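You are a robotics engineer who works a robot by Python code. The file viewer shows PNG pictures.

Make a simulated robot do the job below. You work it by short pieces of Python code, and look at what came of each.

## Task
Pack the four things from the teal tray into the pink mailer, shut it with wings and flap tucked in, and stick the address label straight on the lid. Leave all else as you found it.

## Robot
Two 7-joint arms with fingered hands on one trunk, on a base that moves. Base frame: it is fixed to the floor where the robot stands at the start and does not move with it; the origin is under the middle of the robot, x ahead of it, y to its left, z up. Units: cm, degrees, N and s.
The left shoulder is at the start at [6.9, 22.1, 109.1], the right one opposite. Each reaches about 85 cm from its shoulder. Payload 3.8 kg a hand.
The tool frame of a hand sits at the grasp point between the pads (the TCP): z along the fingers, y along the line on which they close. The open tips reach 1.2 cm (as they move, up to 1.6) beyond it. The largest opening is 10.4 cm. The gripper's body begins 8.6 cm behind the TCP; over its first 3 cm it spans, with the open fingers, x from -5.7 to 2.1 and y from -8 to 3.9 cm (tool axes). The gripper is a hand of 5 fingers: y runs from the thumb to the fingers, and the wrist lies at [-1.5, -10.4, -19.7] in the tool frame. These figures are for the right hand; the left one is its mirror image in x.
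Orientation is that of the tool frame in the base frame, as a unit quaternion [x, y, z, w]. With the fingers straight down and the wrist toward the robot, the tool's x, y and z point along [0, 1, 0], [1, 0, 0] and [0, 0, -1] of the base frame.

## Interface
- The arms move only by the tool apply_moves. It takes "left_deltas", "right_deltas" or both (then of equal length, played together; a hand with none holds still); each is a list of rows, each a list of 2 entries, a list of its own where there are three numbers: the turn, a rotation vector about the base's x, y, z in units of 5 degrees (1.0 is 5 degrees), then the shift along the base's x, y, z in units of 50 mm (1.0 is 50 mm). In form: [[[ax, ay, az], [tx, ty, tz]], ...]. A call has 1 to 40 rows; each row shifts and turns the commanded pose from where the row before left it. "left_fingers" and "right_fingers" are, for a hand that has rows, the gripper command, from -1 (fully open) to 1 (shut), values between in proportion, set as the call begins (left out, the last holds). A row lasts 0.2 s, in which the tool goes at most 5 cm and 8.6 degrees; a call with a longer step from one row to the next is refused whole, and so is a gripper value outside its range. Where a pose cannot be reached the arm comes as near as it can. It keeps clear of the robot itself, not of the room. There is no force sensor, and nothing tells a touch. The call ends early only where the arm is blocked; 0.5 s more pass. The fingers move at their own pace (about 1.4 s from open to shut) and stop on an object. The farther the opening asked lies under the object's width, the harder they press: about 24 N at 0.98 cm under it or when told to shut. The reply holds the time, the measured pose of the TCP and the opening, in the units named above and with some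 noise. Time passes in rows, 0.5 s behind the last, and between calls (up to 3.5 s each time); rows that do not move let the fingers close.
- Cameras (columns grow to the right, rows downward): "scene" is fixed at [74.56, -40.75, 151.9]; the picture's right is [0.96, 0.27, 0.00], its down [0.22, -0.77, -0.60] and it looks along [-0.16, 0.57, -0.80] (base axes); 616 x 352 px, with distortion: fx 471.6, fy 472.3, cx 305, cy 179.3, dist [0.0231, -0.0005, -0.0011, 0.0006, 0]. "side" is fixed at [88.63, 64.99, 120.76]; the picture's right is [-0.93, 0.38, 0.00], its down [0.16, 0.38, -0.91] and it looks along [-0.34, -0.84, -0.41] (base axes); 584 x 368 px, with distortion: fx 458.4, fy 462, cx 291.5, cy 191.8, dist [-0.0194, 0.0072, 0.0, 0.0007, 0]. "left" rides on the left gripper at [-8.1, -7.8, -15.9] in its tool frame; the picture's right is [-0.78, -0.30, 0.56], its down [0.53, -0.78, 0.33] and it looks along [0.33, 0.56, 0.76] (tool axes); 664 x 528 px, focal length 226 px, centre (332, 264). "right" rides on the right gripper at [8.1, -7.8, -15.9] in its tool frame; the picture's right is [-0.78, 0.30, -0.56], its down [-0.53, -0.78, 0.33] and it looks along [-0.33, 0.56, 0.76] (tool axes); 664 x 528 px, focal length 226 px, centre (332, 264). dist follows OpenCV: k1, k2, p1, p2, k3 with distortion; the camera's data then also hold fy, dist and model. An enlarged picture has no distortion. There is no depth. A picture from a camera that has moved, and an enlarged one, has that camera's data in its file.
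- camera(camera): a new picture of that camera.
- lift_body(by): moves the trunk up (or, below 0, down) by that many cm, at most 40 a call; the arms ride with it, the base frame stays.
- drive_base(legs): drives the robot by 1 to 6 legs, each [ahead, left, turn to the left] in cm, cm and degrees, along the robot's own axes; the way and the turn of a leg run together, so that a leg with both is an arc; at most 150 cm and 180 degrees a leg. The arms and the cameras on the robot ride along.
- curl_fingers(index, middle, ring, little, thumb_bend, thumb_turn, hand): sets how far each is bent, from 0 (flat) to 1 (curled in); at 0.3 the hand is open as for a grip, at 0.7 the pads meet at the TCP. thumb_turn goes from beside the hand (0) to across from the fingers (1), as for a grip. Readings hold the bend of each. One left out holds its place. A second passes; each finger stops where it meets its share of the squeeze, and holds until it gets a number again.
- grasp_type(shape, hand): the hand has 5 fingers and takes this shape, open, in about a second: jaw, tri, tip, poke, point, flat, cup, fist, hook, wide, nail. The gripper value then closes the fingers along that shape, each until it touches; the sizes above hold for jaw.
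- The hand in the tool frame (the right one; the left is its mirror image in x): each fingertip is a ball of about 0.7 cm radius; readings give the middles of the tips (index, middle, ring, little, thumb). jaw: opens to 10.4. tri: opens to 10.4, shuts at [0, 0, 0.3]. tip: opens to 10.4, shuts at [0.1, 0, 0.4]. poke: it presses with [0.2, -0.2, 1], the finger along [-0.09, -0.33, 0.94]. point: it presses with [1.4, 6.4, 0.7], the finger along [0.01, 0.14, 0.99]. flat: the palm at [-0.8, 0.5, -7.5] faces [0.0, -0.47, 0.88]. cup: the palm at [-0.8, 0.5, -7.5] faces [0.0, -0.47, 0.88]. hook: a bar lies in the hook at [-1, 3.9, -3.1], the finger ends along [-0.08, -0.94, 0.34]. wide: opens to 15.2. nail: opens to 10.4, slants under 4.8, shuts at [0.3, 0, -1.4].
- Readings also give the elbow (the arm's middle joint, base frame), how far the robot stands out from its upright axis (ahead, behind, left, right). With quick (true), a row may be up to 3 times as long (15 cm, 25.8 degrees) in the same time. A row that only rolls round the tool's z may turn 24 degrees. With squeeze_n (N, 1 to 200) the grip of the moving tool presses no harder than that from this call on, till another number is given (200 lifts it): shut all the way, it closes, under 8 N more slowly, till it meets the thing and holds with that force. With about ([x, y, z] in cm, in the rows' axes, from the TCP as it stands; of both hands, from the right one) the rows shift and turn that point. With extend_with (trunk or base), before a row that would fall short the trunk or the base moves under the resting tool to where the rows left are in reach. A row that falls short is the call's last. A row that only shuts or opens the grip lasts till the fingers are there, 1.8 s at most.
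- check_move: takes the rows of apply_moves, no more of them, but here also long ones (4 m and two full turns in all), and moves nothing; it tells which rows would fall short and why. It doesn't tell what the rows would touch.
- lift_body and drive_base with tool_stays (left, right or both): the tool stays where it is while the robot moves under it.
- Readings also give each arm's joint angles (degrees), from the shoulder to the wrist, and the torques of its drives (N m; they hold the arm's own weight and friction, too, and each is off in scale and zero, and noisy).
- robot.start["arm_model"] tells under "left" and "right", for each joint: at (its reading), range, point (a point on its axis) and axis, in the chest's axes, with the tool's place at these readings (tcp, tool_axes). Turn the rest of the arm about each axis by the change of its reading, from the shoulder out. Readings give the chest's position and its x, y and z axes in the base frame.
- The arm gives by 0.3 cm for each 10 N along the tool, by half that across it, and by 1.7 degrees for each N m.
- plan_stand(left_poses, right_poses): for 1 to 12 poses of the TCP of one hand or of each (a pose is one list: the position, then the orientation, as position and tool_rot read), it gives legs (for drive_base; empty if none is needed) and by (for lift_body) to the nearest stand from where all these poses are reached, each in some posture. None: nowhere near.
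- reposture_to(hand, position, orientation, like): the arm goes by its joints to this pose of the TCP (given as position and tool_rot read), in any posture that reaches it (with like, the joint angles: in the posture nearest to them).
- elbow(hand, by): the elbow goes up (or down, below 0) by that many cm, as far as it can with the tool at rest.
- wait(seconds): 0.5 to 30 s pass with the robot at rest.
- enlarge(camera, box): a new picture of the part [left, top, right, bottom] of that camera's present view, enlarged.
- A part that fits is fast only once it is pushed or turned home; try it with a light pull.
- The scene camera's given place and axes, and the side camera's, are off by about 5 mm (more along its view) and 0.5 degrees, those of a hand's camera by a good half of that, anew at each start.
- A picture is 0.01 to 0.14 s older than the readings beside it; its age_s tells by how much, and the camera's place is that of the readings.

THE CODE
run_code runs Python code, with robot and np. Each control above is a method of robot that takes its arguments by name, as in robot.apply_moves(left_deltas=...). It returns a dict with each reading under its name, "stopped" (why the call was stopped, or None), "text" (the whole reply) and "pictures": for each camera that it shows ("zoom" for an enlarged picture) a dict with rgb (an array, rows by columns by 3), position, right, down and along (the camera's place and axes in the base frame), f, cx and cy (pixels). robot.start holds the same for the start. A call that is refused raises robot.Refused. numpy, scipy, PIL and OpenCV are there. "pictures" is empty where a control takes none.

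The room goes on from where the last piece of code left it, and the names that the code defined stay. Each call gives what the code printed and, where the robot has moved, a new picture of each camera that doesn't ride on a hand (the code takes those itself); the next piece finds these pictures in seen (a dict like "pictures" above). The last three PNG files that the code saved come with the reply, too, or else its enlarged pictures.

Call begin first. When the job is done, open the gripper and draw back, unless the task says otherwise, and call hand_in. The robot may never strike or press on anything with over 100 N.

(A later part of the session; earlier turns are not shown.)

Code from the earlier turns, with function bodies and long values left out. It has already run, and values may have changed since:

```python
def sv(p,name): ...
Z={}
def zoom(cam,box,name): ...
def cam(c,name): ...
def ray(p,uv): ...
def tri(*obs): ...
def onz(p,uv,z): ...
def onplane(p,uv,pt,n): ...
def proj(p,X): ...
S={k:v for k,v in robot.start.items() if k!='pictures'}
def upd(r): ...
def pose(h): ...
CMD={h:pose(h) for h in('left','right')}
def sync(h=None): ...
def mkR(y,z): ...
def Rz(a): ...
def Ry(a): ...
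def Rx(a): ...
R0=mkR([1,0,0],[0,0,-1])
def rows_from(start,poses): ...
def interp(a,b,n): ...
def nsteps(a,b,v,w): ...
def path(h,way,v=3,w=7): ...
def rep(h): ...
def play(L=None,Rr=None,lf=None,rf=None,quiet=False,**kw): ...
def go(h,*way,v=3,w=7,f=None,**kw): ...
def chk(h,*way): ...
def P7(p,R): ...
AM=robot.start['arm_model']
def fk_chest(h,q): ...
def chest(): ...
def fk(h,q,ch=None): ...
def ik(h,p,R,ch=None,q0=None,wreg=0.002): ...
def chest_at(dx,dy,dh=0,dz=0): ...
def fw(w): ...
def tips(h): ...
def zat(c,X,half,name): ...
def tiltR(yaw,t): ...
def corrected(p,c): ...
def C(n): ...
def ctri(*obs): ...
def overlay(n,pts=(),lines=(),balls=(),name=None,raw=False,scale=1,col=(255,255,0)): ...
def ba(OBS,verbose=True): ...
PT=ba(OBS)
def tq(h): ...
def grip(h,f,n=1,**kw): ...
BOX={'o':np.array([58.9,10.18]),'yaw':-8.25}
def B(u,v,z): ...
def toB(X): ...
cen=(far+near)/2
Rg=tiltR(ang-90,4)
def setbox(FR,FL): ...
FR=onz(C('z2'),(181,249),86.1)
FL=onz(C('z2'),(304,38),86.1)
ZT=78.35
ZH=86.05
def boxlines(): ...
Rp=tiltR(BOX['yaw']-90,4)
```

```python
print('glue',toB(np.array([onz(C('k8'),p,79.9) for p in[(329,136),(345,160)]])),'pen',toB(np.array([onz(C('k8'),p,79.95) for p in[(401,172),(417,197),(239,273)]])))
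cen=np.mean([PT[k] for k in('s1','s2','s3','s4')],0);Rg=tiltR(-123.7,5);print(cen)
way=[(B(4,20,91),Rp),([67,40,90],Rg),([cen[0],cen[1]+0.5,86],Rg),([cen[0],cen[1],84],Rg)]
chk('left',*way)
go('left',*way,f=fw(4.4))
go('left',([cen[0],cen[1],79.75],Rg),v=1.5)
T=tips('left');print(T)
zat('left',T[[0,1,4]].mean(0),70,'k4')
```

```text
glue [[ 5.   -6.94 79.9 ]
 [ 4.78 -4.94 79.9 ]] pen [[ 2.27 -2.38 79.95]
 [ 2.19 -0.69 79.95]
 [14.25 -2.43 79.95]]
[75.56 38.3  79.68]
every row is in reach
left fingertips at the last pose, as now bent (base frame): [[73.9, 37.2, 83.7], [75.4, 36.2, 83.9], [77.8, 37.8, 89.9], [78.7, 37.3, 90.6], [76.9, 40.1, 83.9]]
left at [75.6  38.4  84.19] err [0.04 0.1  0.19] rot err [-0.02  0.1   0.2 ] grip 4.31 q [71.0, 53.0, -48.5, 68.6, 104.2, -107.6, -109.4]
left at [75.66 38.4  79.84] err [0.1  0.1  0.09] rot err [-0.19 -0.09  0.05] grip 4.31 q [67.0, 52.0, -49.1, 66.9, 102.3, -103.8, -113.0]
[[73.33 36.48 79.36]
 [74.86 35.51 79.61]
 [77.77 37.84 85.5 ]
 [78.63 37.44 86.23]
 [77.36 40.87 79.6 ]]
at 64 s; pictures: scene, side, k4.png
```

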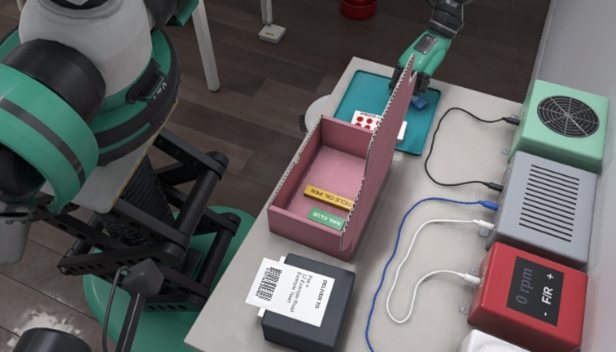

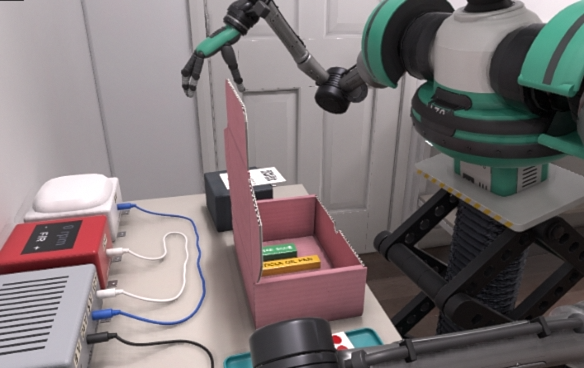

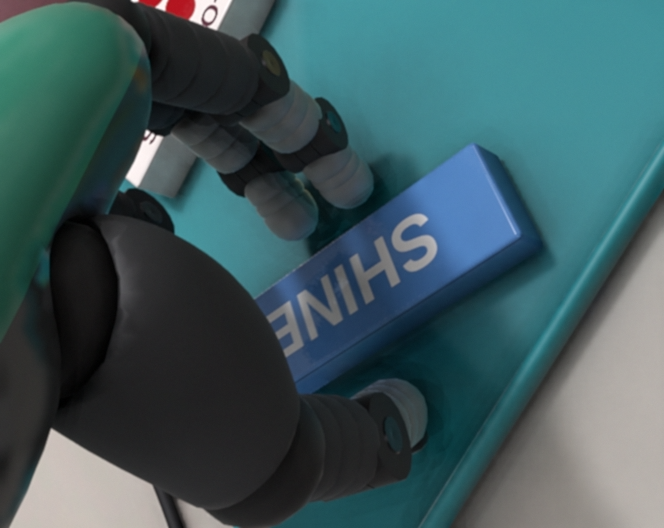

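```python
grip('left',1,n=4,squeeze_n=8)
go('left',([cen[0],cen[1],82],Rg),v=0.8)
go('left',([cen[0]-1,cen[1]+1,86],Rg),([66,39,90],Rg))
print(S['left_grip_width'])
assert S['left_grip_width']>1.8
go('left',(B(4.5,19,91),Rp),(B(7.6,3.1,90),Rp))
go('left',(B(7.8,3.1,84),Rp),(B(8.2,3.1,80.4),Rp),v=1.5)
go('left',(B(8.2,0.7,80.1),Rp),(B(8.2,0.7,79.8),Rp),v=0.6)
grip('left',fw(3.2),n=2)
go('left',(B(8.2,0.7,83),Rp),v=1)
zat('left',B(8,0,80),110,'k8');overlay('k8',lines=boxlines())
zat('scene',B(5,0,84),78,'z2');overlay('z2',lines=boxlines())
```

```text
grip 2.05 [[-0.93, 1.47, 0.44], [0.81, 1.55, 0.34], [2.44, -0.75, -6.04], [3.67, -0.64, -6.65], [0.09, -2.08, 0.31]]
left at [75.75 38.4  82.15] err [0.19 0.1  0.15] rot err [-0.08 -0.13  0.06] grip 2.05 q [68.6, 52.4, -48.1, 68.1, 102.9, -105.9, -111.0]
left at [66.08 39.1  90.09] err [0.08 0.1  0.09] rot err [-0.08 -0.13  0.06] grip 2.05 q [61.1, 74.3, -40.8, 96.4, 118.7, -104.2, -100.0]
2.05
left at [66.88 11.48 90.1 ] err [ 0.14 -0.16  0.1 ] rot err [-0.06 -0.02  0.03] grip 2.04 q [71.1, 48.3, -53.3, 116.3, 96.8, -77.9, -38.7]
left at [67.57 11.55 80.57] err [ 0.23 -0.    0.17] rot err [-0.18 -0.01  0.02] grip 2.04 q [61.4, 48.3, -57.8, 112.5, 89.5, -69.7, -47.0]
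left at [67.2   9.12 80.35] err [ 0.2  -0.06  0.55] rot err [-0.53 -0.1   0.01] grip 2.04 q [61.8, 44.6, -59.3, 112.2, 86.3, -69.1, -43.8]
grip 3.34 [[-1.0, 2.06, 0.46], [0.99, 2.22, 0.34], [2.58, -0.49, -6.62], [3.71, -0.52, -7.0], [0.07, -2.7, 0.29]]
left at [67.11  9.3  83.12] err [0.11 0.12 0.12] rot err [ 0.05 -0.02  0.03] grip 3.34 q [65.2, 45.1, -58.7, 113.8, 88.6, -71.5, -41.2]
at 77 s; pictures: scene, side, k8.png, z2.png
```

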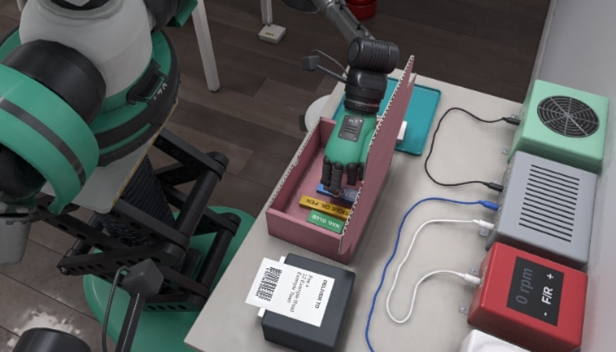

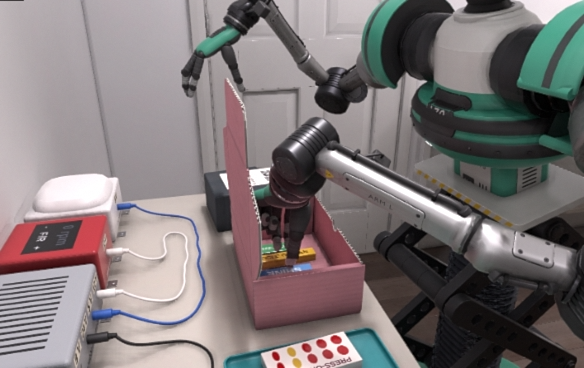

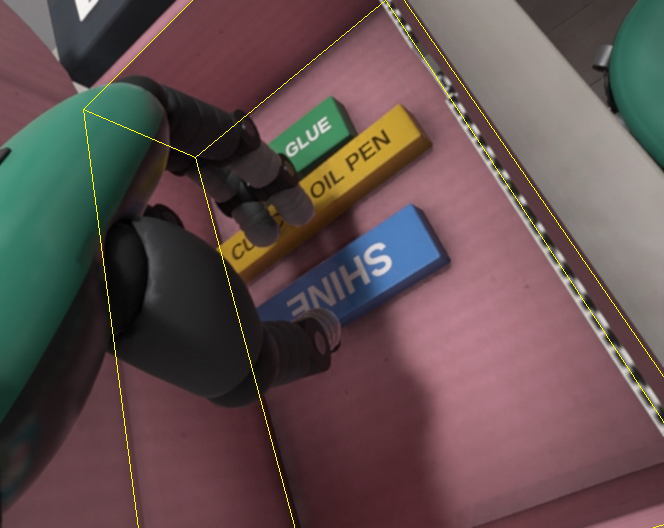

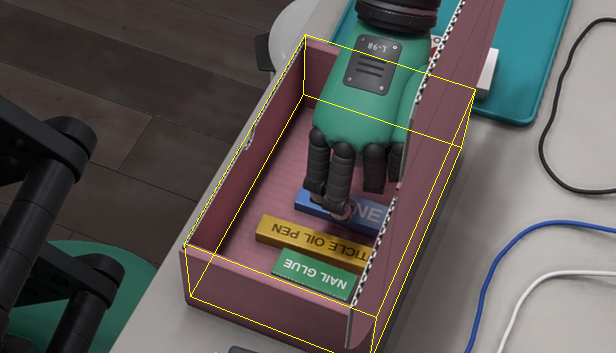

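```python
go('left',(B(7,2,91),Rp))
zat('left',B(8,0,80),110,'k8')
Rg=tiltR(-91.5,4)
go('left',(B(4.5,17,91),Rp),([68,32,89],Rg),f=fw(7))
zat('left',[71,26,79.5],70,'k9')
zat('scene',B(5,0,84),78,'z2')
```

```text
left at [65.95 10.8  91.31] err [-0.04  0.17  0.31] rot err [ 0.05 -0.02  0.03] grip 3.34 q [71.4, 47.1, -52.2, 117.8, 96.3, -79.1, -35.9]
left at [68.16 31.97 89.16] err [ 0.16 -0.03  0.16] rot err [-0.05  0.1  -0.34] grip 6.89 q [57.2, 77.4, -40.6, 109.7, 115.2, -78.3, -66.3]
at 81 s; pictures: scene, side, k8.png, k9.png, z2.png
```

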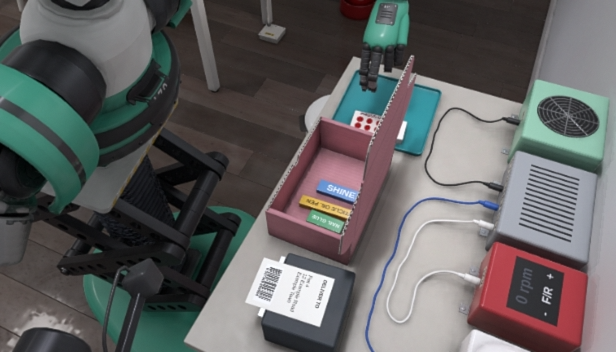

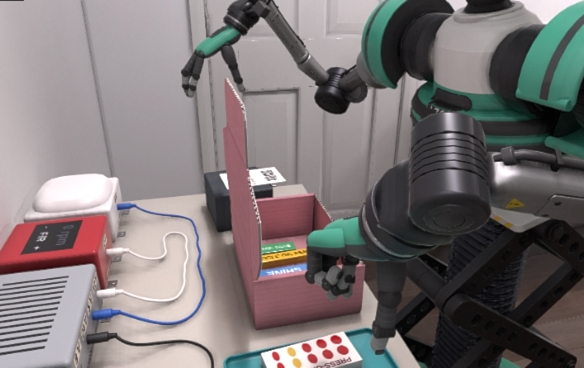

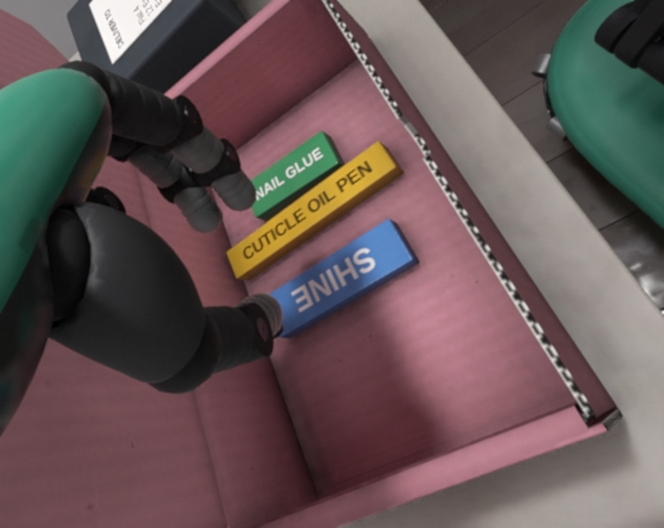

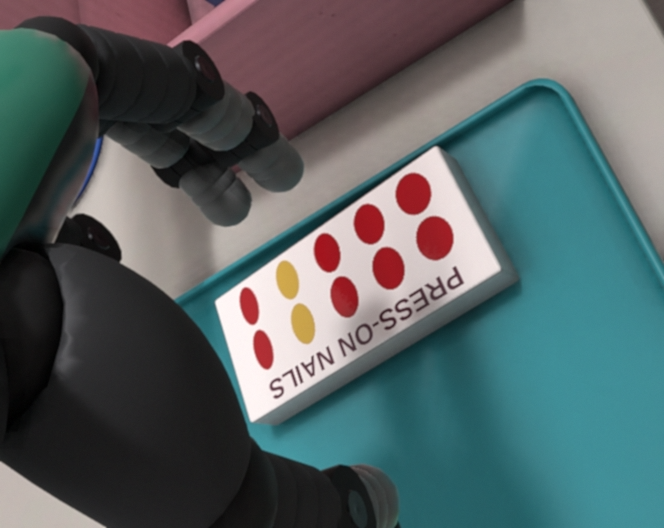

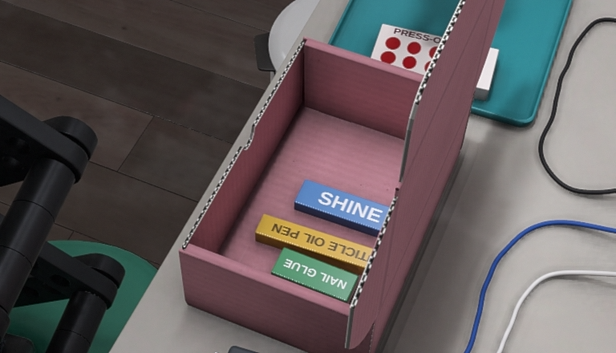

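```python
FR=onz(C('z2'),(180,251),86.1);FL=onz(C('z2'),(303,38),86.1);setbox(FR,FL)
print('rim',np.array([onz(C('k9'),p,79.3) for p in[(520,89),(400,165),(182,297)]]))
print('rim corner',ctri(('k9',(552,84)),('t4',(277,45)),('t1',(569,328))))
print('nails',np.array([onz(C('k9'),p,80.1) for p in[(437,146),(501,268),(250,421),(215,302)]]))
print('glue',toB(np.array([onz(C('k8'),p,79.9) for p in[(323,131),(339,155)]])),'\npen',toB(np.array([onz(C('k8'),p,79.95) for p in[(378,141),(395,168),(226,251),(236,279)]])),'\nshine',toB(np.array([onz(C('k8'),p,79.85) for p in[(390,220),(413,259),(284,336)]])))
```

```text
{'o': array([58.69,  9.04]), 'yaw': -7.8540204220226295} 23.248472960248986
rim [[62.08 24.6  79.3 ]
 [67.15 24.17 79.3 ]
 [78.38 22.98 79.3 ]]
rim corner (array([61.21, 25.01, 79.05]), array([0.06, 0.01, 0.06]))
nails [[65.38 24.96 80.1 ]
 [65.53 30.01 80.1 ]
 [76.46 29.69 80.1 ]
 [76.3  24.68 80.1 ]]
glue [[ 5.01 -6.85 79.9 ]
 [ 4.84 -4.83 79.9 ]] 
pen [[ 2.47 -4.13 79.95]
 [ 2.43 -2.17 79.95]
 [14.28 -3.64 79.95]
 [14.24 -1.63 79.95]] 
shine [[ 4.06  0.17 79.85]
 [ 4.    2.57 79.85]
 [12.52  2.83 79.85]]
at 81 s; pictures: none, as the robot has not moved
```

```python
Rg=tiltR(-91.6,2)
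go('left',([70.7,27.9,84],Rg),v=2)
go('left',([70.7,27.9,80.15],Rg),v=1.2)
print(tips('left'),tq('left'))
go('left',([70.75,30.0,80.1],Rg),v=0.5)
print(tips('left'),tq('left'))
zat('left',[71,28,79.5],80,'k9')
```

```text
left at [70.95 27.98 84.12] err [0.25 0.08 0.12] rot err [-0.31 -0.06 -0.12] grip 6.89 q [59.4, 66.2, -47.5, 104.3, 107.0, -76.3, -63.4]
left at [70.77 27.78 80.44] err [ 0.07 -0.12  0.29] rot err [-0.31 -0.17 -0.24] grip 6.89 q [55.6, 65.6, -48.7, 103.0, 105.1, -72.7, -66.4]
[[69.77 23.61 80.  ]
 [71.51 23.6  80.06]
 [73.06 28.38 86.11]
 [74.16 28.56 86.82]
 [70.94 32.08 80.14]] [10.28  4.49  6.6   2.12  0.76  0.23 -0.03]
left at [70.78 29.87 80.17] err [ 0.03 -0.13  0.07] rot err [-0.31 -0.17 -0.24] grip 6.9 q [54.7, 67.2, -47.7, 101.1, 106.9, -73.5, -69.8]
[[69.78 25.7  79.73]
 [71.52 25.69 79.79]
 [73.07 30.47 85.84]
 [74.17 30.65 86.55]
 [70.95 34.17 79.87]] [ 9.72  5.57  6.93  1.99  0.85  0.15 -0.03]
at 85 s; pictures: scene, side, k9.png
```

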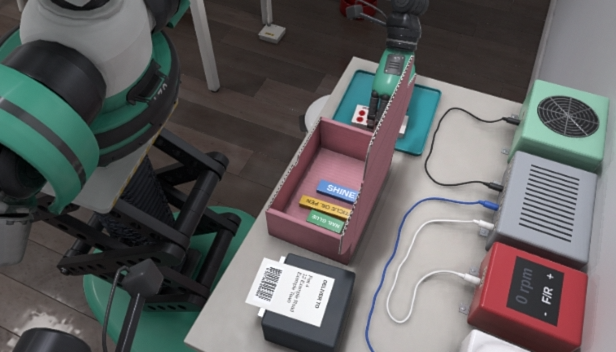

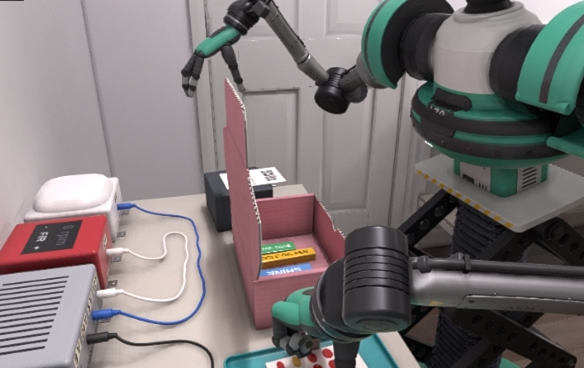

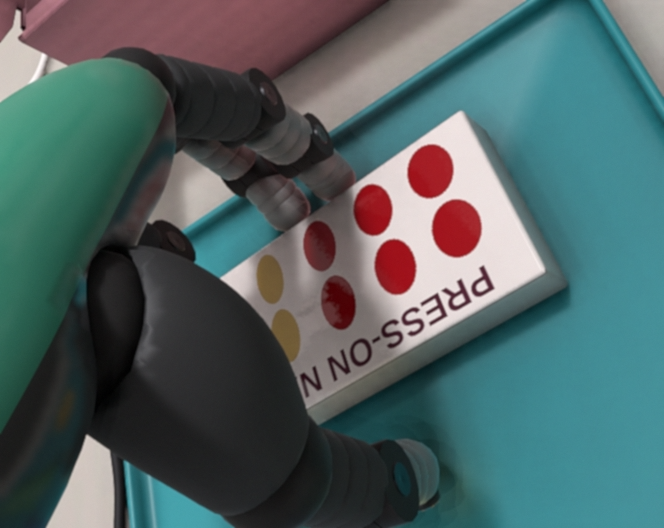

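```python
go('left',([70.8,29.4,79.7],Rg),v=0.6)
grip('left',1,n=4,squeeze_n=8)
go('left',([70.8,29.4,82],Rg),v=0.8)
go('left',([69,31,85],Rg),([65,31,91],Rg))
print(S['left_grip_width'])
assert S['left_grip_width']>4.5
Rp=tiltR(BOX['yaw']-90,2)
go('left',(B(5,14,91),Rp),(B(7.6,-0.7,90),Rp),(B(7.9,-0.7,84),Rp))
zat('left',pose('left')[0],100,'k9');overlay('k9',lines=boxlines())
zat('side',B(6,3,83),72,'c2');overlay('c2',lines=boxlines())
```

```text
left at [70.82 29.51 79.99] err [0.02 0.11 0.29] rot err [-0.32 -0.29 -0.24] grip 6.9 q [54.6, 66.5, -48.0, 101.3, 106.2, -73.1, -69.3]
grip 4.65 [[-0.85, 3.02, 0.4], [0.93, 3.0, 0.37], [2.47, -0.63, -6.41], [3.61, -0.7, -6.86], [-0.02, -3.16, 0.31]]
left at [70.99 29.28 82.21] err [ 0.19 -0.12  0.21] rot err [-0.32 -0.29 -0.24] grip 4.65 q [56.3, 66.9, -46.7, 102.4, 107.0, -75.3, -67.3]
left at [65.18 30.79 91.08] err [ 0.18 -0.21  0.08] rot err [-0.2  -0.4  -0.12] grip 4.65 q [56.7, 81.9, -38.6, 115.7, 119.0, -78.0, -62.5]
4.65
left at [66.48  7.44 84.02] err [0.06 0.17 0.02] rot err [-0.33 -0.04  0.05] grip 4.64 q [66.9, 41.8, -59.1, 113.1, 88.6, -73.1, -37.4]
at 93 s; pictures: scene, side, k9.png, c2.png
```

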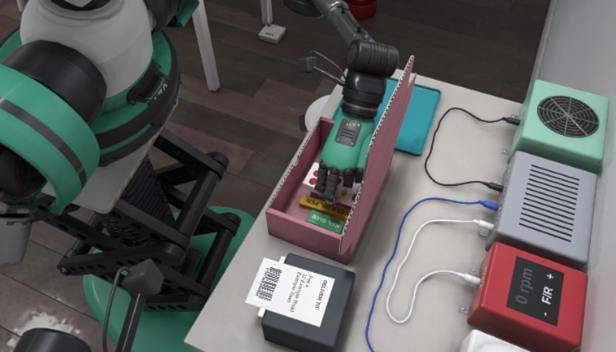

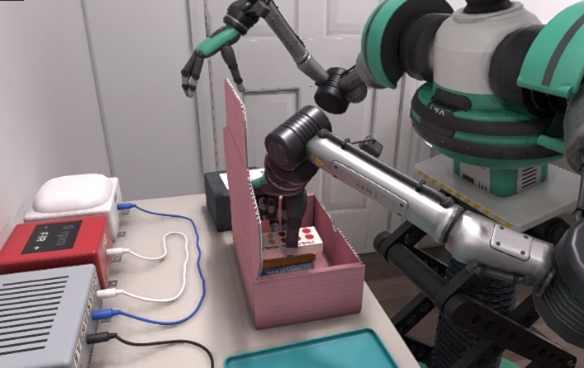

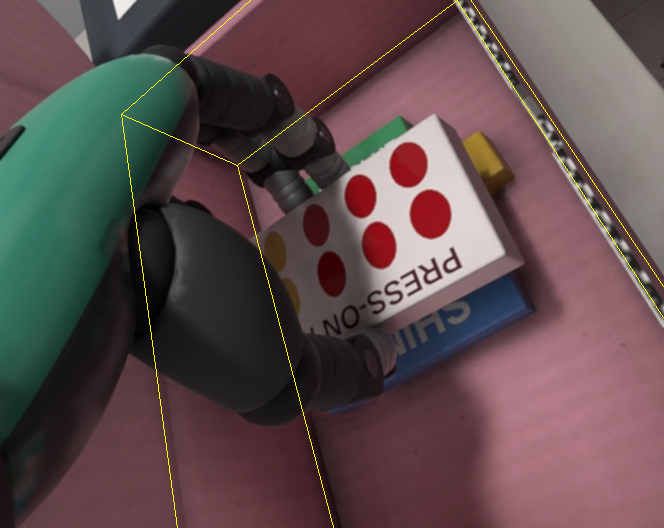

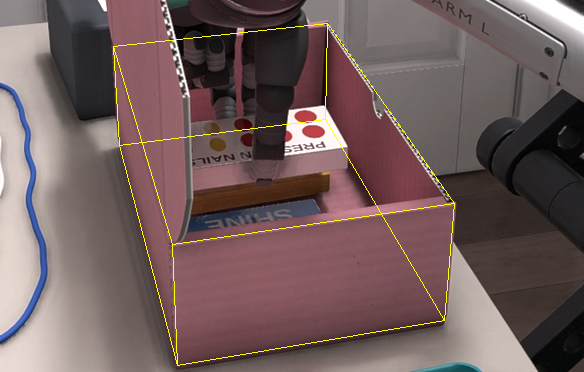

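```python
go('left',(B(8.4,-0.7,82),Rp),v=1)
for z in [81.6,81.3]:
    go('left',(B(8.4,-0.7,z),Rp),quiet=True);print(z,pose('left')[0],tq('left'))
grip('left',fw(6.0),n=2)
go('left',(B(8.3,-0.7,84),Rp),v=1)
go('left',(B(6,3,92),Rp))
zat('left',B(8,0,80),110,'k8');overlay('k8',lines=boxlines())
go('left',(B(2,22,95),Rz(-60)*R0))
zat('scene',B(8,0,90),110,'z2')
```

```text
left at [66.93  7.18 82.  ] err [ 0.02 -0.02  0.  ] rot err [-0.32  0.07 -0.07] grip 4.64 q [65.3, 41.0, -60.2, 111.0, 87.1, -71.6, -39.5]
81.6 [67.02  7.17 81.83] [11.7  -0.17  6.09  2.94  0.56  0.48  0.03]
81.3 [67.09  7.33 81.41] [11.76  0.17  6.41  3.11  0.64  0.52  0.  ]
grip 6.02 [[-0.86, 3.66, 0.42], [0.94, 3.71, 0.36], [2.41, -0.76, -5.72], [3.68, -0.77, -6.29], [0.01, -3.78, 0.33]]
left at [67.    7.25 84.24] err [0.18 0.03 0.24] rot err [-0.32 -0.05 -0.07] grip 6.02 q [67.0, 40.9, -58.8, 111.9, 88.5, -73.6, -37.8]
left at [65.36 11.22 92.13] err [0.32 0.02 0.13] rot err [-0.21 -0.05 -0.07] grip 6.02 q [72.3, 48.0, -51.5, 118.2, 99.0, -80.4, -34.7]
left at [63.6  30.56 95.23] err [-0.08 -0.    0.23] rot err [-0.36  0.02 -0.09] grip 6.02 q [59.0, 97.7, -38.0, 128.6, 117.8, -60.8, -30.1]
at 101 s; pictures: scene, side, k8.png, z2.png
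```

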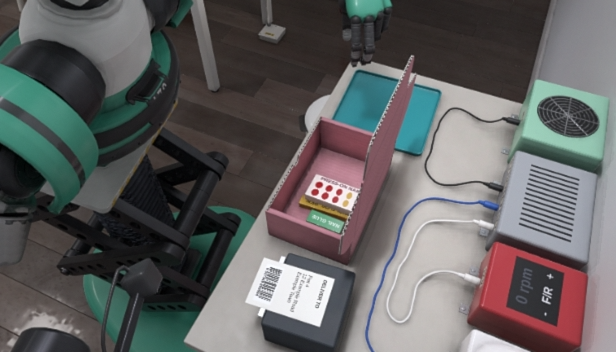

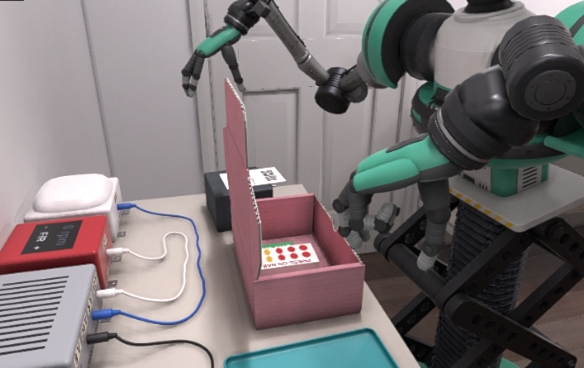

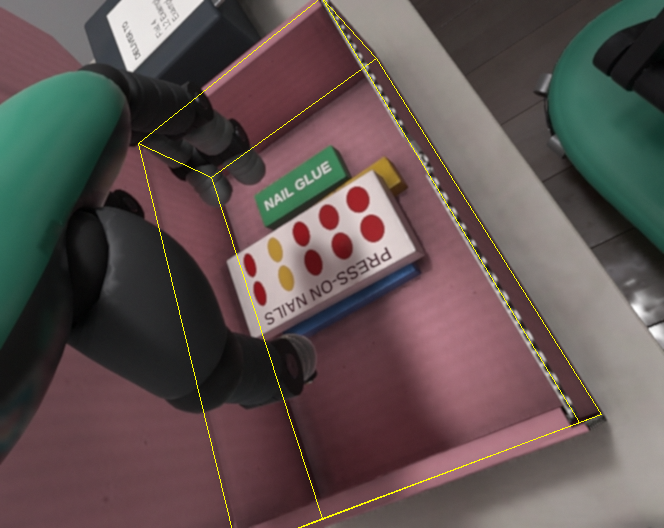

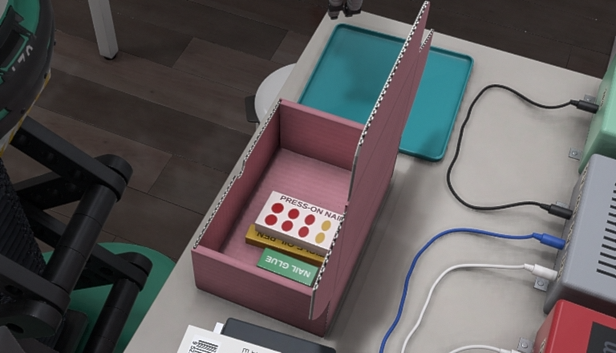

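```python
cur=dict(BOX);BOX.update(o=np.array([58.9,10.18]),yaw=-8.25)
U=np.array([np.cos(np.radians(-8.25)),np.sin(np.radians(-8.25)),0])
for nm,ob in [('lid right top',[('d',(412,12)),('e',(495,137))]),('wingR tip low',[('z',(311,332)),('e',(547,328))]),('wingR tip up',[('z',(314,300)),('e',(571,274))]),('wingL tip up',[('d',(121,325)),('z',(434,47)),('c',(238,170))]),('lid left top',[('d',(147,251)),('l1',(402,45))])]:
    X,e=ctri(*ob);print(nm,toB(X),e)
for n,ps in [('d',[(147,251),(152,258),(121,325),(135,345),(170,358),(210,361),(243,357),(246,358),(469,213),(412,12),(402,5),(80,150),(83,180),(95,125),(145,243),(552,60),(510,165),(480,205)]),('e',[(495,137),(495,148),(571,274),(547,328),(490,337),(470,332),(459,320),(172,66),(517,10)]),('l1',[(402,45),(359,120),(375,148),(400,155),(425,153)])]:
    print(n)
    for p in ps: print('  ',p,toB(onplane(C(n),p,B(14.8,0,0),U)))
BOX.update(cur)
Z['l0']=robot.start['pictures']['left'] if 'left' in robot.start['pictures'] else None
```

```text
lid right top [ 14.84 -10.38 100.47] [0.07 0.07]
wingR tip low [ 14.78 -17.33  92.73] [0.01 0.01]
wingR tip up [ 14.6  -17.16  97.71] [0.06 0.06]
wingL tip up [14.69 16.02 98.73] [1.34 0.4  1.2 ]
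lid left top [ 15.1   10.51 100.61] [0.2 0.2]
d
   (147, 251) [ 14.8   10.44 100.52]
   (152, 258) [14.8  10.56 99.89]
   (121, 325) [14.8  17.19 97.34]
   (135, 345) [14.8  18.05 94.99]
   (170, 358) [14.8  16.88 91.55]
   (210, 361) [14.8  14.26 88.43]
   (243, 357) [14.8  11.43 86.44]
   (246, 358) [14.8  11.28 86.1 ]
   (469, 213) [ 14.8  -11.39  86.14]
   (412, 12) [ 14.8  -10.35 100.56]
   (402, 5) [ 14.8   -9.95 101.16]
   (80, 150) [ 14.8    8.77 107.45]
   (83, 180) [ 14.8   10.01 106.35]
   (95, 125) [ 14.8    7.05 107.68]
   (145, 243) [ 14.8   10.09 101.03]
   (552, 60) [ 14.8  -17.35  92.95]
   (510, 165) [ 14.8  -14.61  87.9 ]
   (480, 205) [ 14.8  -12.26  86.21]
e
   (495, 137) [ 14.8  -10.4  100.41]
   (495, 148) [ 14.8  -10.56  99.93]
   (571, 274) [ 14.8  -17.15  97.53]
   (547, 328) [ 14.8  -17.33  92.7 ]
   (490, 337) [ 14.8  -13.88  87.83]
   (470, 332) [ 14.8  -12.33  86.67]
   (459, 320) [ 14.8  -11.26  86.85]
   (172, 66) [14.8 11.2 86.5]
   (517, 10) [ 14.8   -9.93 105.81]
l1
   (402, 45) [ 14.8   10.57 100.98]
   (359, 120) [14.8  17.39 97.47]
   (375, 148) [14.8  17.36 92.66]
   (400, 155) [14.8  14.85 89.09]
   (425, 153) [14.8  11.66 86.74]
at 101 s; pictures: none, as the robot has not moved
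```

```python
def BR(y,z): return Rz(BOX['yaw'])*mkR(y,z)
def ikbest(h,p,R,ch,n=6):
    rg=np.array(AM[h]['range']);out=[]
    seeds=[S[h+'_joint angles'],[50,30,-20,110,40,-60,0],[20,50,20,100,70,-60,0],[30,20,0,90,0,0,0],[60,60,-50,100,90,-60,-30]]
    for s in seeds:
        q,e=ik(h,p,R,ch,s);out.append((e>0.05,-np.min(np.minimum(q-rg[:,0],rg[:,1]-q)),q,e))
    out.sort(key=lambda t:t[:2]);return out[0][2].round(0),round(out[0][3],2)
for D in (36,42,48):
    c=B(-D,0,0);ch=chest_at(c[0],c[1],BOX['yaw']);print(D,c)
    for nm,p,R in [('hug',B(12,-15,95),BR([1,0,0],[0,1,0])),('hug tilt',B(12,-15,95),BR([1,0,0],[0,1,-0.5])),('hug in',B(5,-7,95),BR([1,-.4,0],[.4,1,-0.4])),('down',B(15,-15,96),BR([1,0,0],[0,0,-1])),('down90',B(16,-15,96),BR([0,1,0],[0,0,-1])),('top',B(15,0,105),BR([1,0,0],[0,0,-1])),('front',B(0,0,95),BR([0,0,1],[1,0,-0.3])),('lid',B(7,0,88),BR([1,0,0],[0,0,-1])),('label',np.array([60,-14,86]),mkR([0,0,1],[1,0,0]))]:
        print('  ',nm,*ikbest('right',p,R,ch))
```

```text
36 [23.03 13.96  0.  ]
   hug [  1.  52.   1. 119. 128. -32.  15.] 0.0
   hug tilt [  9.  54.   5. 127.  88. -47.  45.] 0.0
   hug in [ -5.   8.  -1. 144.  39. -56.  54.] 5.03
   down [ 74.  48. -48. 123.  51. -99.  56.] 0.0
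   down90 [ 80.  46. -49.  93. 103. -90. -46.] 0.0
   top [  96.   19.  -58.  105.   53. -112.   67.] 0.0
   front [ 20.  28. -80. 137. -95. -79.  73.] 0.01
   lid [  64.   23.  -62.  127.   26. -112.   72.] 0.0
   label [  2.  68. -54. 119.  68.  85. -41.] 0.0
42 [17.08 14.78  0.  ]
   hug [ 18.  22.   8. 107.  96. -57.  29.] 0.0
   hug tilt [ 48.  73. -41. 114. 109. -28.  38.] 0.0
   hug in [  2.  -2.  -3. 144.  28. -66.  55.] 0.1
   down [ 78.  43. -50. 110.  49. -95.  50.] 0.0
   down90 [ 86.  37. -51.  74. 100. -93. -54.] 0.0
   top [  98.   17.  -59.   92.   50. -104.   59.] 0.0
   front [ 10.  21. -61. 132. -93. -62.  75.] 0.02
   lid [  68.   22.  -60.  117.   28. -105.   67.] 0.0
   label [-18.  12.   1. 113.   6.  45.   6.] 0.0
48 [11.14 15.6   0.  ]
   hug [ 30.  18.   5.  93.  93. -60.  26.] 0.0
   hug tilt [ 57.  61. -45. 100. 107. -35.  35.] 0.0
   hug in [ 14.   5.  -4. 132.  29. -63.  61.] 0.0
   down [ 83.  37. -54.  95.  48. -89.  44.] 0.0
   down90 [ 93.  24. -53.  48.  96. -95. -66.] 0.0
   top [101.  13. -61.  76.  50. -96.  52.] 0.0
   front [ 21.  21. -59. 126. -82. -62.  76.] 0.0
   lid [ 71.  20. -60. 104.  30. -98.  61.] 0.0
   label [  9.  51. -38. 104.  64.  64. -31.] 0.0
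at 101 s; pictures: none, as the robot has not moved
```

```python
def drive_to(x,y,hd,**kw):
    x0,y0,h0=S['robot x, y, heading'];a=np.radians(h0);d=np.array([x-x0,y-y0])
    r=upd(robot.drive_base(legs=[[float(d@[np.cos(a),np.sin(a)]),float(d@[-np.sin(a),np.cos(a)]),0],[0,0,float(hd-h0)]] if abs(hd-h0)>0.7 else [[float(d@[np.cos(a),np.sin(a)]),float(d@[-np.sin(a),np.cos(a)]),0]],**kw));sync();print(S['robot x, y, heading'],S['chest position'])
c=B(-44,0,0);drive_to(c[0],c[1],BOX['yaw'])
print(toB(pose('left')[0]),toB(pose('right')[0]))
RhR=BR([1,0,0],[0,1,-0.35]);RhL=BR([1,0,0],[0,-1,-0.35])
chk('right',(B(4,-32,98),RhR),(B(14,-24,96),RhR),(B(14,-15,96),RhR))
chk('left',(B(4,30,98),RhL),(B(14,24,96),RhL),(B(14,15,96),RhL))
```

```text
[15.3, 15.43, -7.7] [18.09, 14.67, 109.86]
[-4.25 25.51 95.22] [ -2.   -42.16  97.97]
every row is in reach
right fingertips at the last pose, as now bent (base frame): [[76.4, -7.9, 96.4], [76.4, -8.4, 94.8], [76.3, -9.4, 93.3], [75.8, -11.6, 92.5], [64.7, -6.7, 95.9]]
left hand would fall short: row 5, 6 (row 5: joint 3, 5 at its end (1 is at the shoulder); short by 7.1 cm and 0.0 degrees; another posture of the arm reaches the last pose; with extend_with the robot looks for a place from which the rows are in reach)
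left fingertips at the last pose, as now bent (base frame): [[78.1, 21.0, 96.7], [78.2, 21.6, 95.1], [74.7, 28.2, 95.4], [74.7, 29.2, 94.6], [70.7, 22.4, 95.9]]
at 103 s; pictures: scene, side
```

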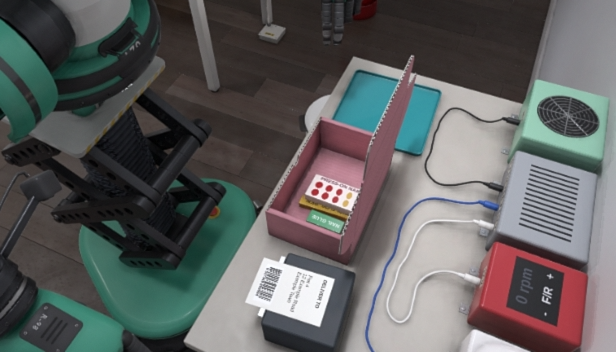

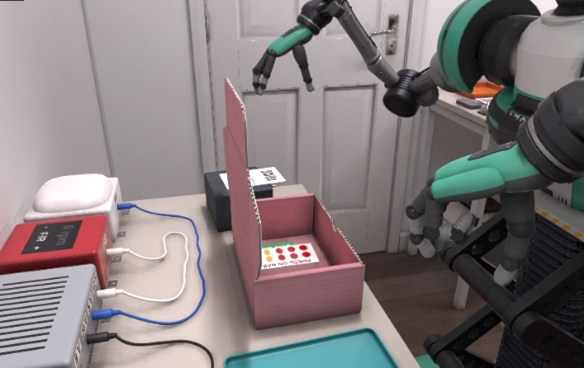

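```python
go('right',(B(4,-32,99),RhR))
qR=S['right_joint angles']
r=upd(robot.reposture_to(hand='left',position=list(map(float,B(4,32,99))),orientation=list(map(float,RhL.as_quat())),like=qR));sync('left');rep('left')
for h in('left','right'):
    upd(robot.grasp_type(shape='point',hand=h));upd(robot.wait(seconds=0.7));print(S[h+'_fingertips'],S[h+'_bend'])
zat('scene',pose('right')[0]+[0,-3,0],70,'k1')
cam('left','l4');cam('right','r4')
```

```text
right at [ 58.33 -23.13  98.92] err [ 0.05  0.07 -0.08] rot err [ 0.18 -0.1   0.13] grip 10.35 q [22.4, 30.4, 34.0, 104.8, 93.9, -89.9, 29.0]
left at [67.06 40.36 98.93] err [0. 0. 0.] rot err [0. 0. 0.] grip 6.02 q [-17.0, 70.1, 33.8, 104.8, 138.2, -52.9, 10.2]
[[-1.4, 6.31, 0.01], [0.83, -0.76, -5.8], [2.5, -1.03, -6.24], [3.73, -0.92, -6.61], [-1.73, 3.08, -2.7]] [0.29, 1.0, 1.0, 1.0, 0.99, 0.87]
[[1.43, 6.34, 0.08], [-0.99, -0.66, -5.69], [-2.54, -0.94, -6.37], [-3.72, -0.9, -6.69], [1.78, 3.06, -2.63]] [0.29, 1.0, 1.0, 1.0, 0.99, 0.87]
at 114 s; pictures: scene, side, k1.png, l4.png, r4.png
```

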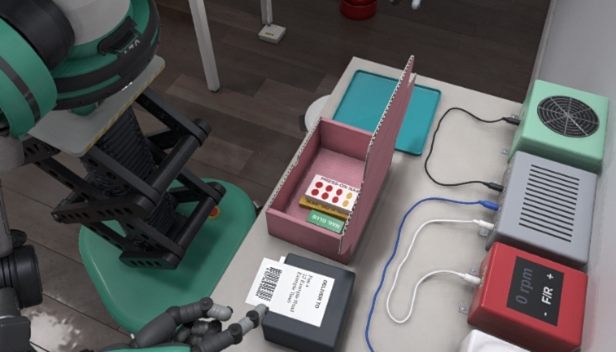

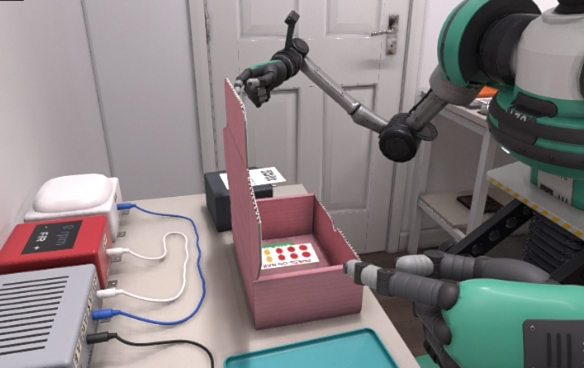

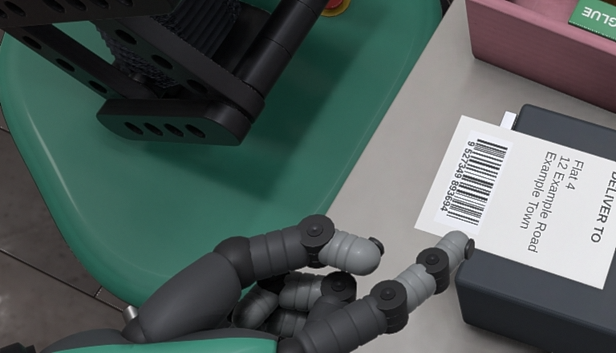

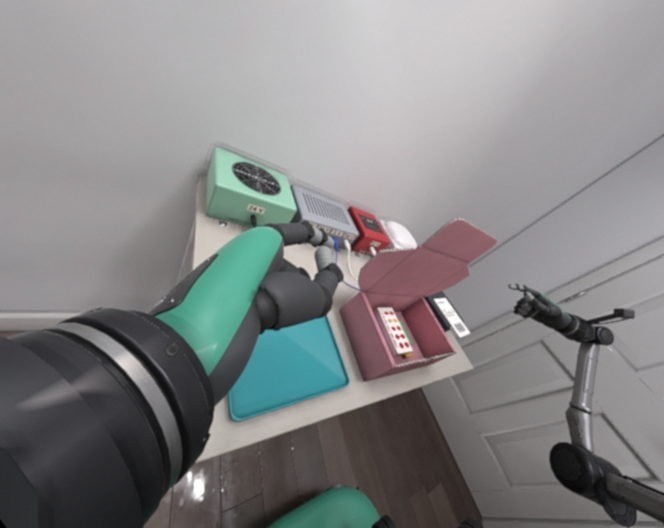

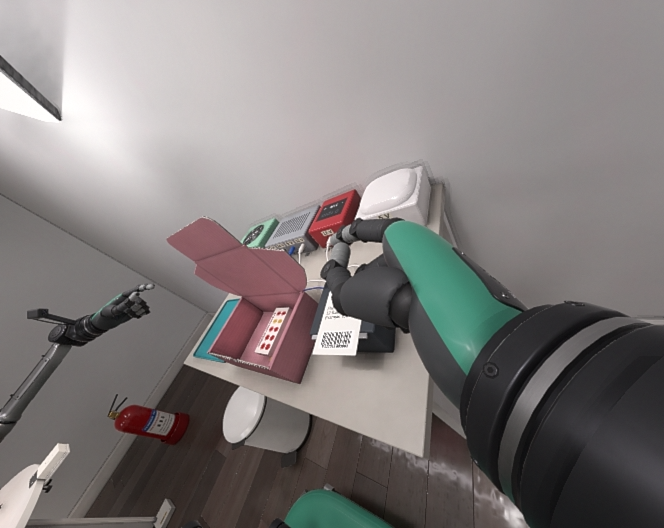

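```python
for h in('left','right'):
    upd(robot.curl_fingers(thumb_bend=0.3,thumb_turn=0.9,hand=h));print(S[h+'_fingertips'],S[h+'_bend'])
SG={'left':1,'right':-1}
def tip_pose(h,X,R,i=0): return (np.array(X)-R.apply(S[h+'_fingertips'][i]),R)
def go2(wl,wr,v=3,w=7,**kw):
    L=[];Rr=[];cl,cr=CMD['left'],CMD['right']
    for a,b in zip(wl,wr):
        n=max(nsteps(cl,a,v,w),nsteps(cr,b,v,w));L+=interp(cl,a,n);Rr+=interp(cr,b,n);cl,cr=a,b
    return play(L=L,Rr=Rr,**kw)
UH=14.85;ZHG=86.1;VW=10.45
def Lid(s,v,n,th):
    # s along lid from hinge, n along the outer normal, th = lid angle above horizontal
    t=np.radians(th);return B(UH-s*np.cos(t)+n*np.sin(t),v,ZHG+s*np.sin(t)+n*np.cos(t))
def Wing(sg,s,d,n,phi,th):
    f=np.radians(phi);return Lid(s,sg*(VW+d*np.cos(f)+n*np.sin(f)),-d*np.sin(f)+n*np.cos(f),th)
def Flap(l,v,n,psi,th):
    f=np.radians(psi);return Lid(14.4+l*np.cos(f)+n*np.sin(f),v,-l*np.sin(f)+n*np.cos(f),th)
WO=[(13.8,0),(11.5,6.75),(6.6,6.9),(1.8,3.5),(0.5,1.9),(0.3,0)]
def lidlines(th,pl,pr,psi):
    L=[[Lid(0,-VW,0,th),Lid(14.4,-VW,0,th),Lid(14.4,VW,0,th),Lid(0,VW,0,th)]]
    L+=[[Wing(1,s,d,0,pl,th) for s,d in WO],[Wing(-1,s,d,0,pr,th) for s,d in WO]]
    L+=[[Flap(l,v,0,psi,th) for l,v in[(0,-10),(5.5,-10),(6.7,-9.3),(7.1,-8),(7.1,8),(6.7,9.3),(5.5,10),(0,10)]]]
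    return L
def Rw(h,yaw,dn=20):
    sg=SG[h];return Rz(BOX['yaw'])*Rz(sg*yaw)*mkR([1,0,0],[0,-sg*np.cos(np.radians(dn)),-np.sin(np.radians(dn))])
W={h:[tip_pose(h,B(17.5,SG[h]*24,96),Rw(h,-10)),tip_pose(h,Wing(SG[h],7.8,5.4,1.8,0,90),Rw(h,-10))] for h in SG}
for h in SG: chk(h,*W[h])
go2(W['left'],W['right'])
print(toB(tips('left')[0]),toB(tips('right')[0]))
zat('scene',B(12,0,95),110,'z2');overlay('z2',lines=boxlines()+lidlines(90,0,0,0))
zat('left',B(12,8,92),110,'k1');overlay('k1',lines=boxlines()+lidlines(90,0,0,0))
zat('right',B(12,-8,92),110,'k2');overlay('k2',lines=boxlines()+lidlines(90,0,0,0))
```

```text
[[-1.4, 6.31, 0.01], [0.83, -0.76, -5.8], [2.5, -1.03, -6.24], [3.73, -0.92, -6.61], [-1.84, 0.29, -0.41]] [0.29, 1.0, 1.0, 1.0, 0.79, 0.87]
[[1.43, 6.34, 0.08], [-0.99, -0.66, -5.69], [-2.54, -0.94, -6.37], [-3.72, -0.9, -6.69], [1.64, -5.67, 0.23]] [0.29, 1.0, 1.0, 1.0, 0.34, 0.89]
every row is in reach
left fingertips at the last pose, as now bent (base frame): [[77.3, 22.3, 94.0], [72.6, 30.4, 93.8], [72.6, 31.4, 92.4], [72.9, 32.2, 91.5], [66.7, 25.1, 94.1]]
every row is in reach
right fingertips at the last pose, as now bent (base frame): [[73.1, -8.9, 93.8], [66.3, -15.4, 93.5], [66.1, -16.5, 92.3], [66.2, -17.2, 91.3], [61.1, -9.1, 93.9]]
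left at [71.35 24.86 92.75] err [-0.14 -0.01  0.16] rot err [0.07 0.1  0.  ] grip 10.87 q [35.5, 58.9, -23.6, 98.9, 122.7, -47.1, 13.9]
right at [66.79 -9.51 92.43] err [ 0.09  0.22 -0.15] rot err [ 0.02 -0.25  0.05] grip 10.86 q [29.6, 21.0, 10.6, 98.8, 84.4, -80.1, 22.2]
[16.51 15.82 94.05] [ 16.7  -15.61  93.77]
at 118 s; pictures: scene, side, z2.png, k1.png, k2.png
```

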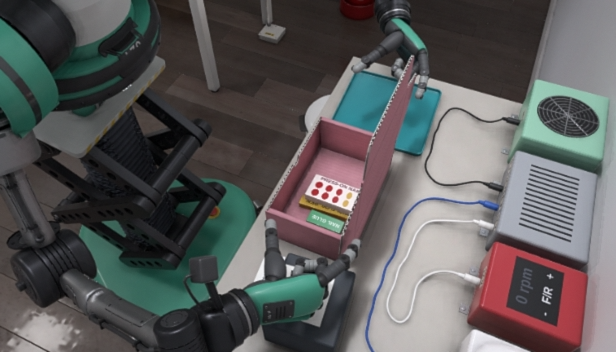

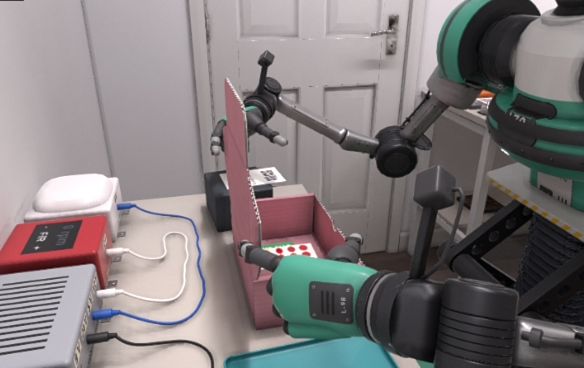

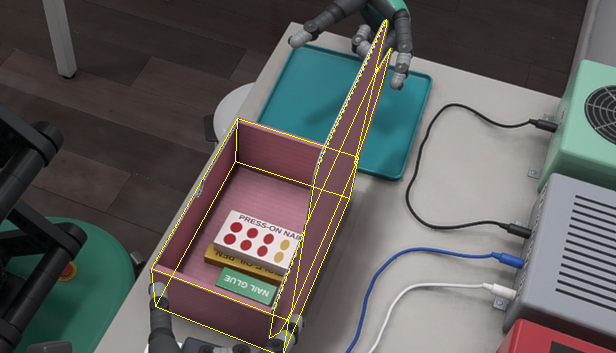

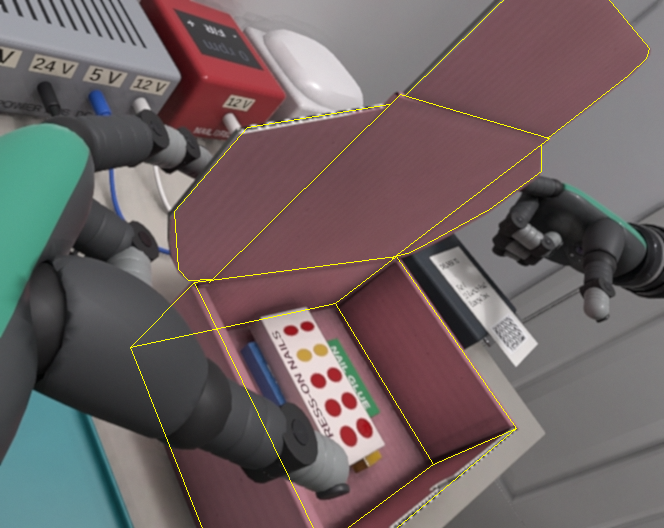

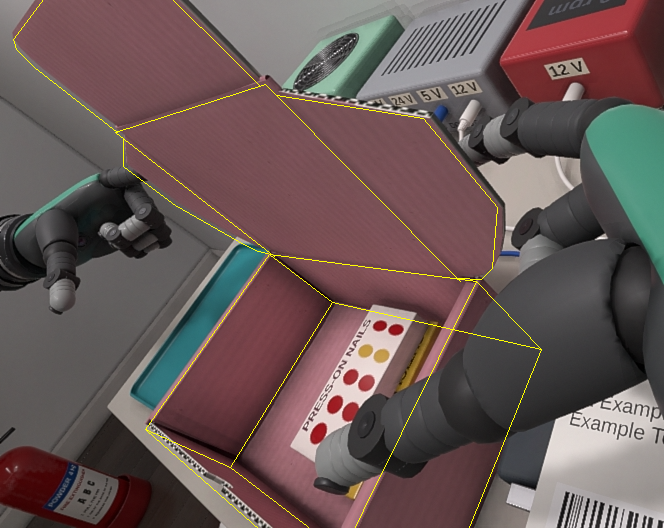

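```python
def look(th=90,pl=0,pr=0,psi=0,cams=('scene','left','right'),ov=True):
    for c in cams:
        n='v_'+c
        if c=='scene': zat(c,B(10,0,93),110,n)
        elif c=='side': zat(c,B(8,3,92),130,n)
        else: zat(c,B(10,SG[c]*4,92),125,n)
        if ov: overlay(n,lines=boxlines()+lidlines(th,pl,pr,psi))
def wingway(h,phis,s=7.8,d=5.4,th=90,n=0.9):
    return [tip_pose(h,Wing(SG[h],s,d,n,f,th),Rw(h,-10+f*0.25)) for f in phis]
go('right',*wingway('right',[0,10,20,35]),v=0.6)
look(pr=35)
```

```text
right at [62.77 -7.56 92.44] err [ 0.17  0.18 -0.14] rot err [-0.08 -0.13 -0.12] grip 10.89 q [15.8, 18.3, 14.4, 117.2, 77.3, -73.5, 31.2]
at 120 s; pictures: scene, side, v_scene.png, v_left.png, v_right.png
```

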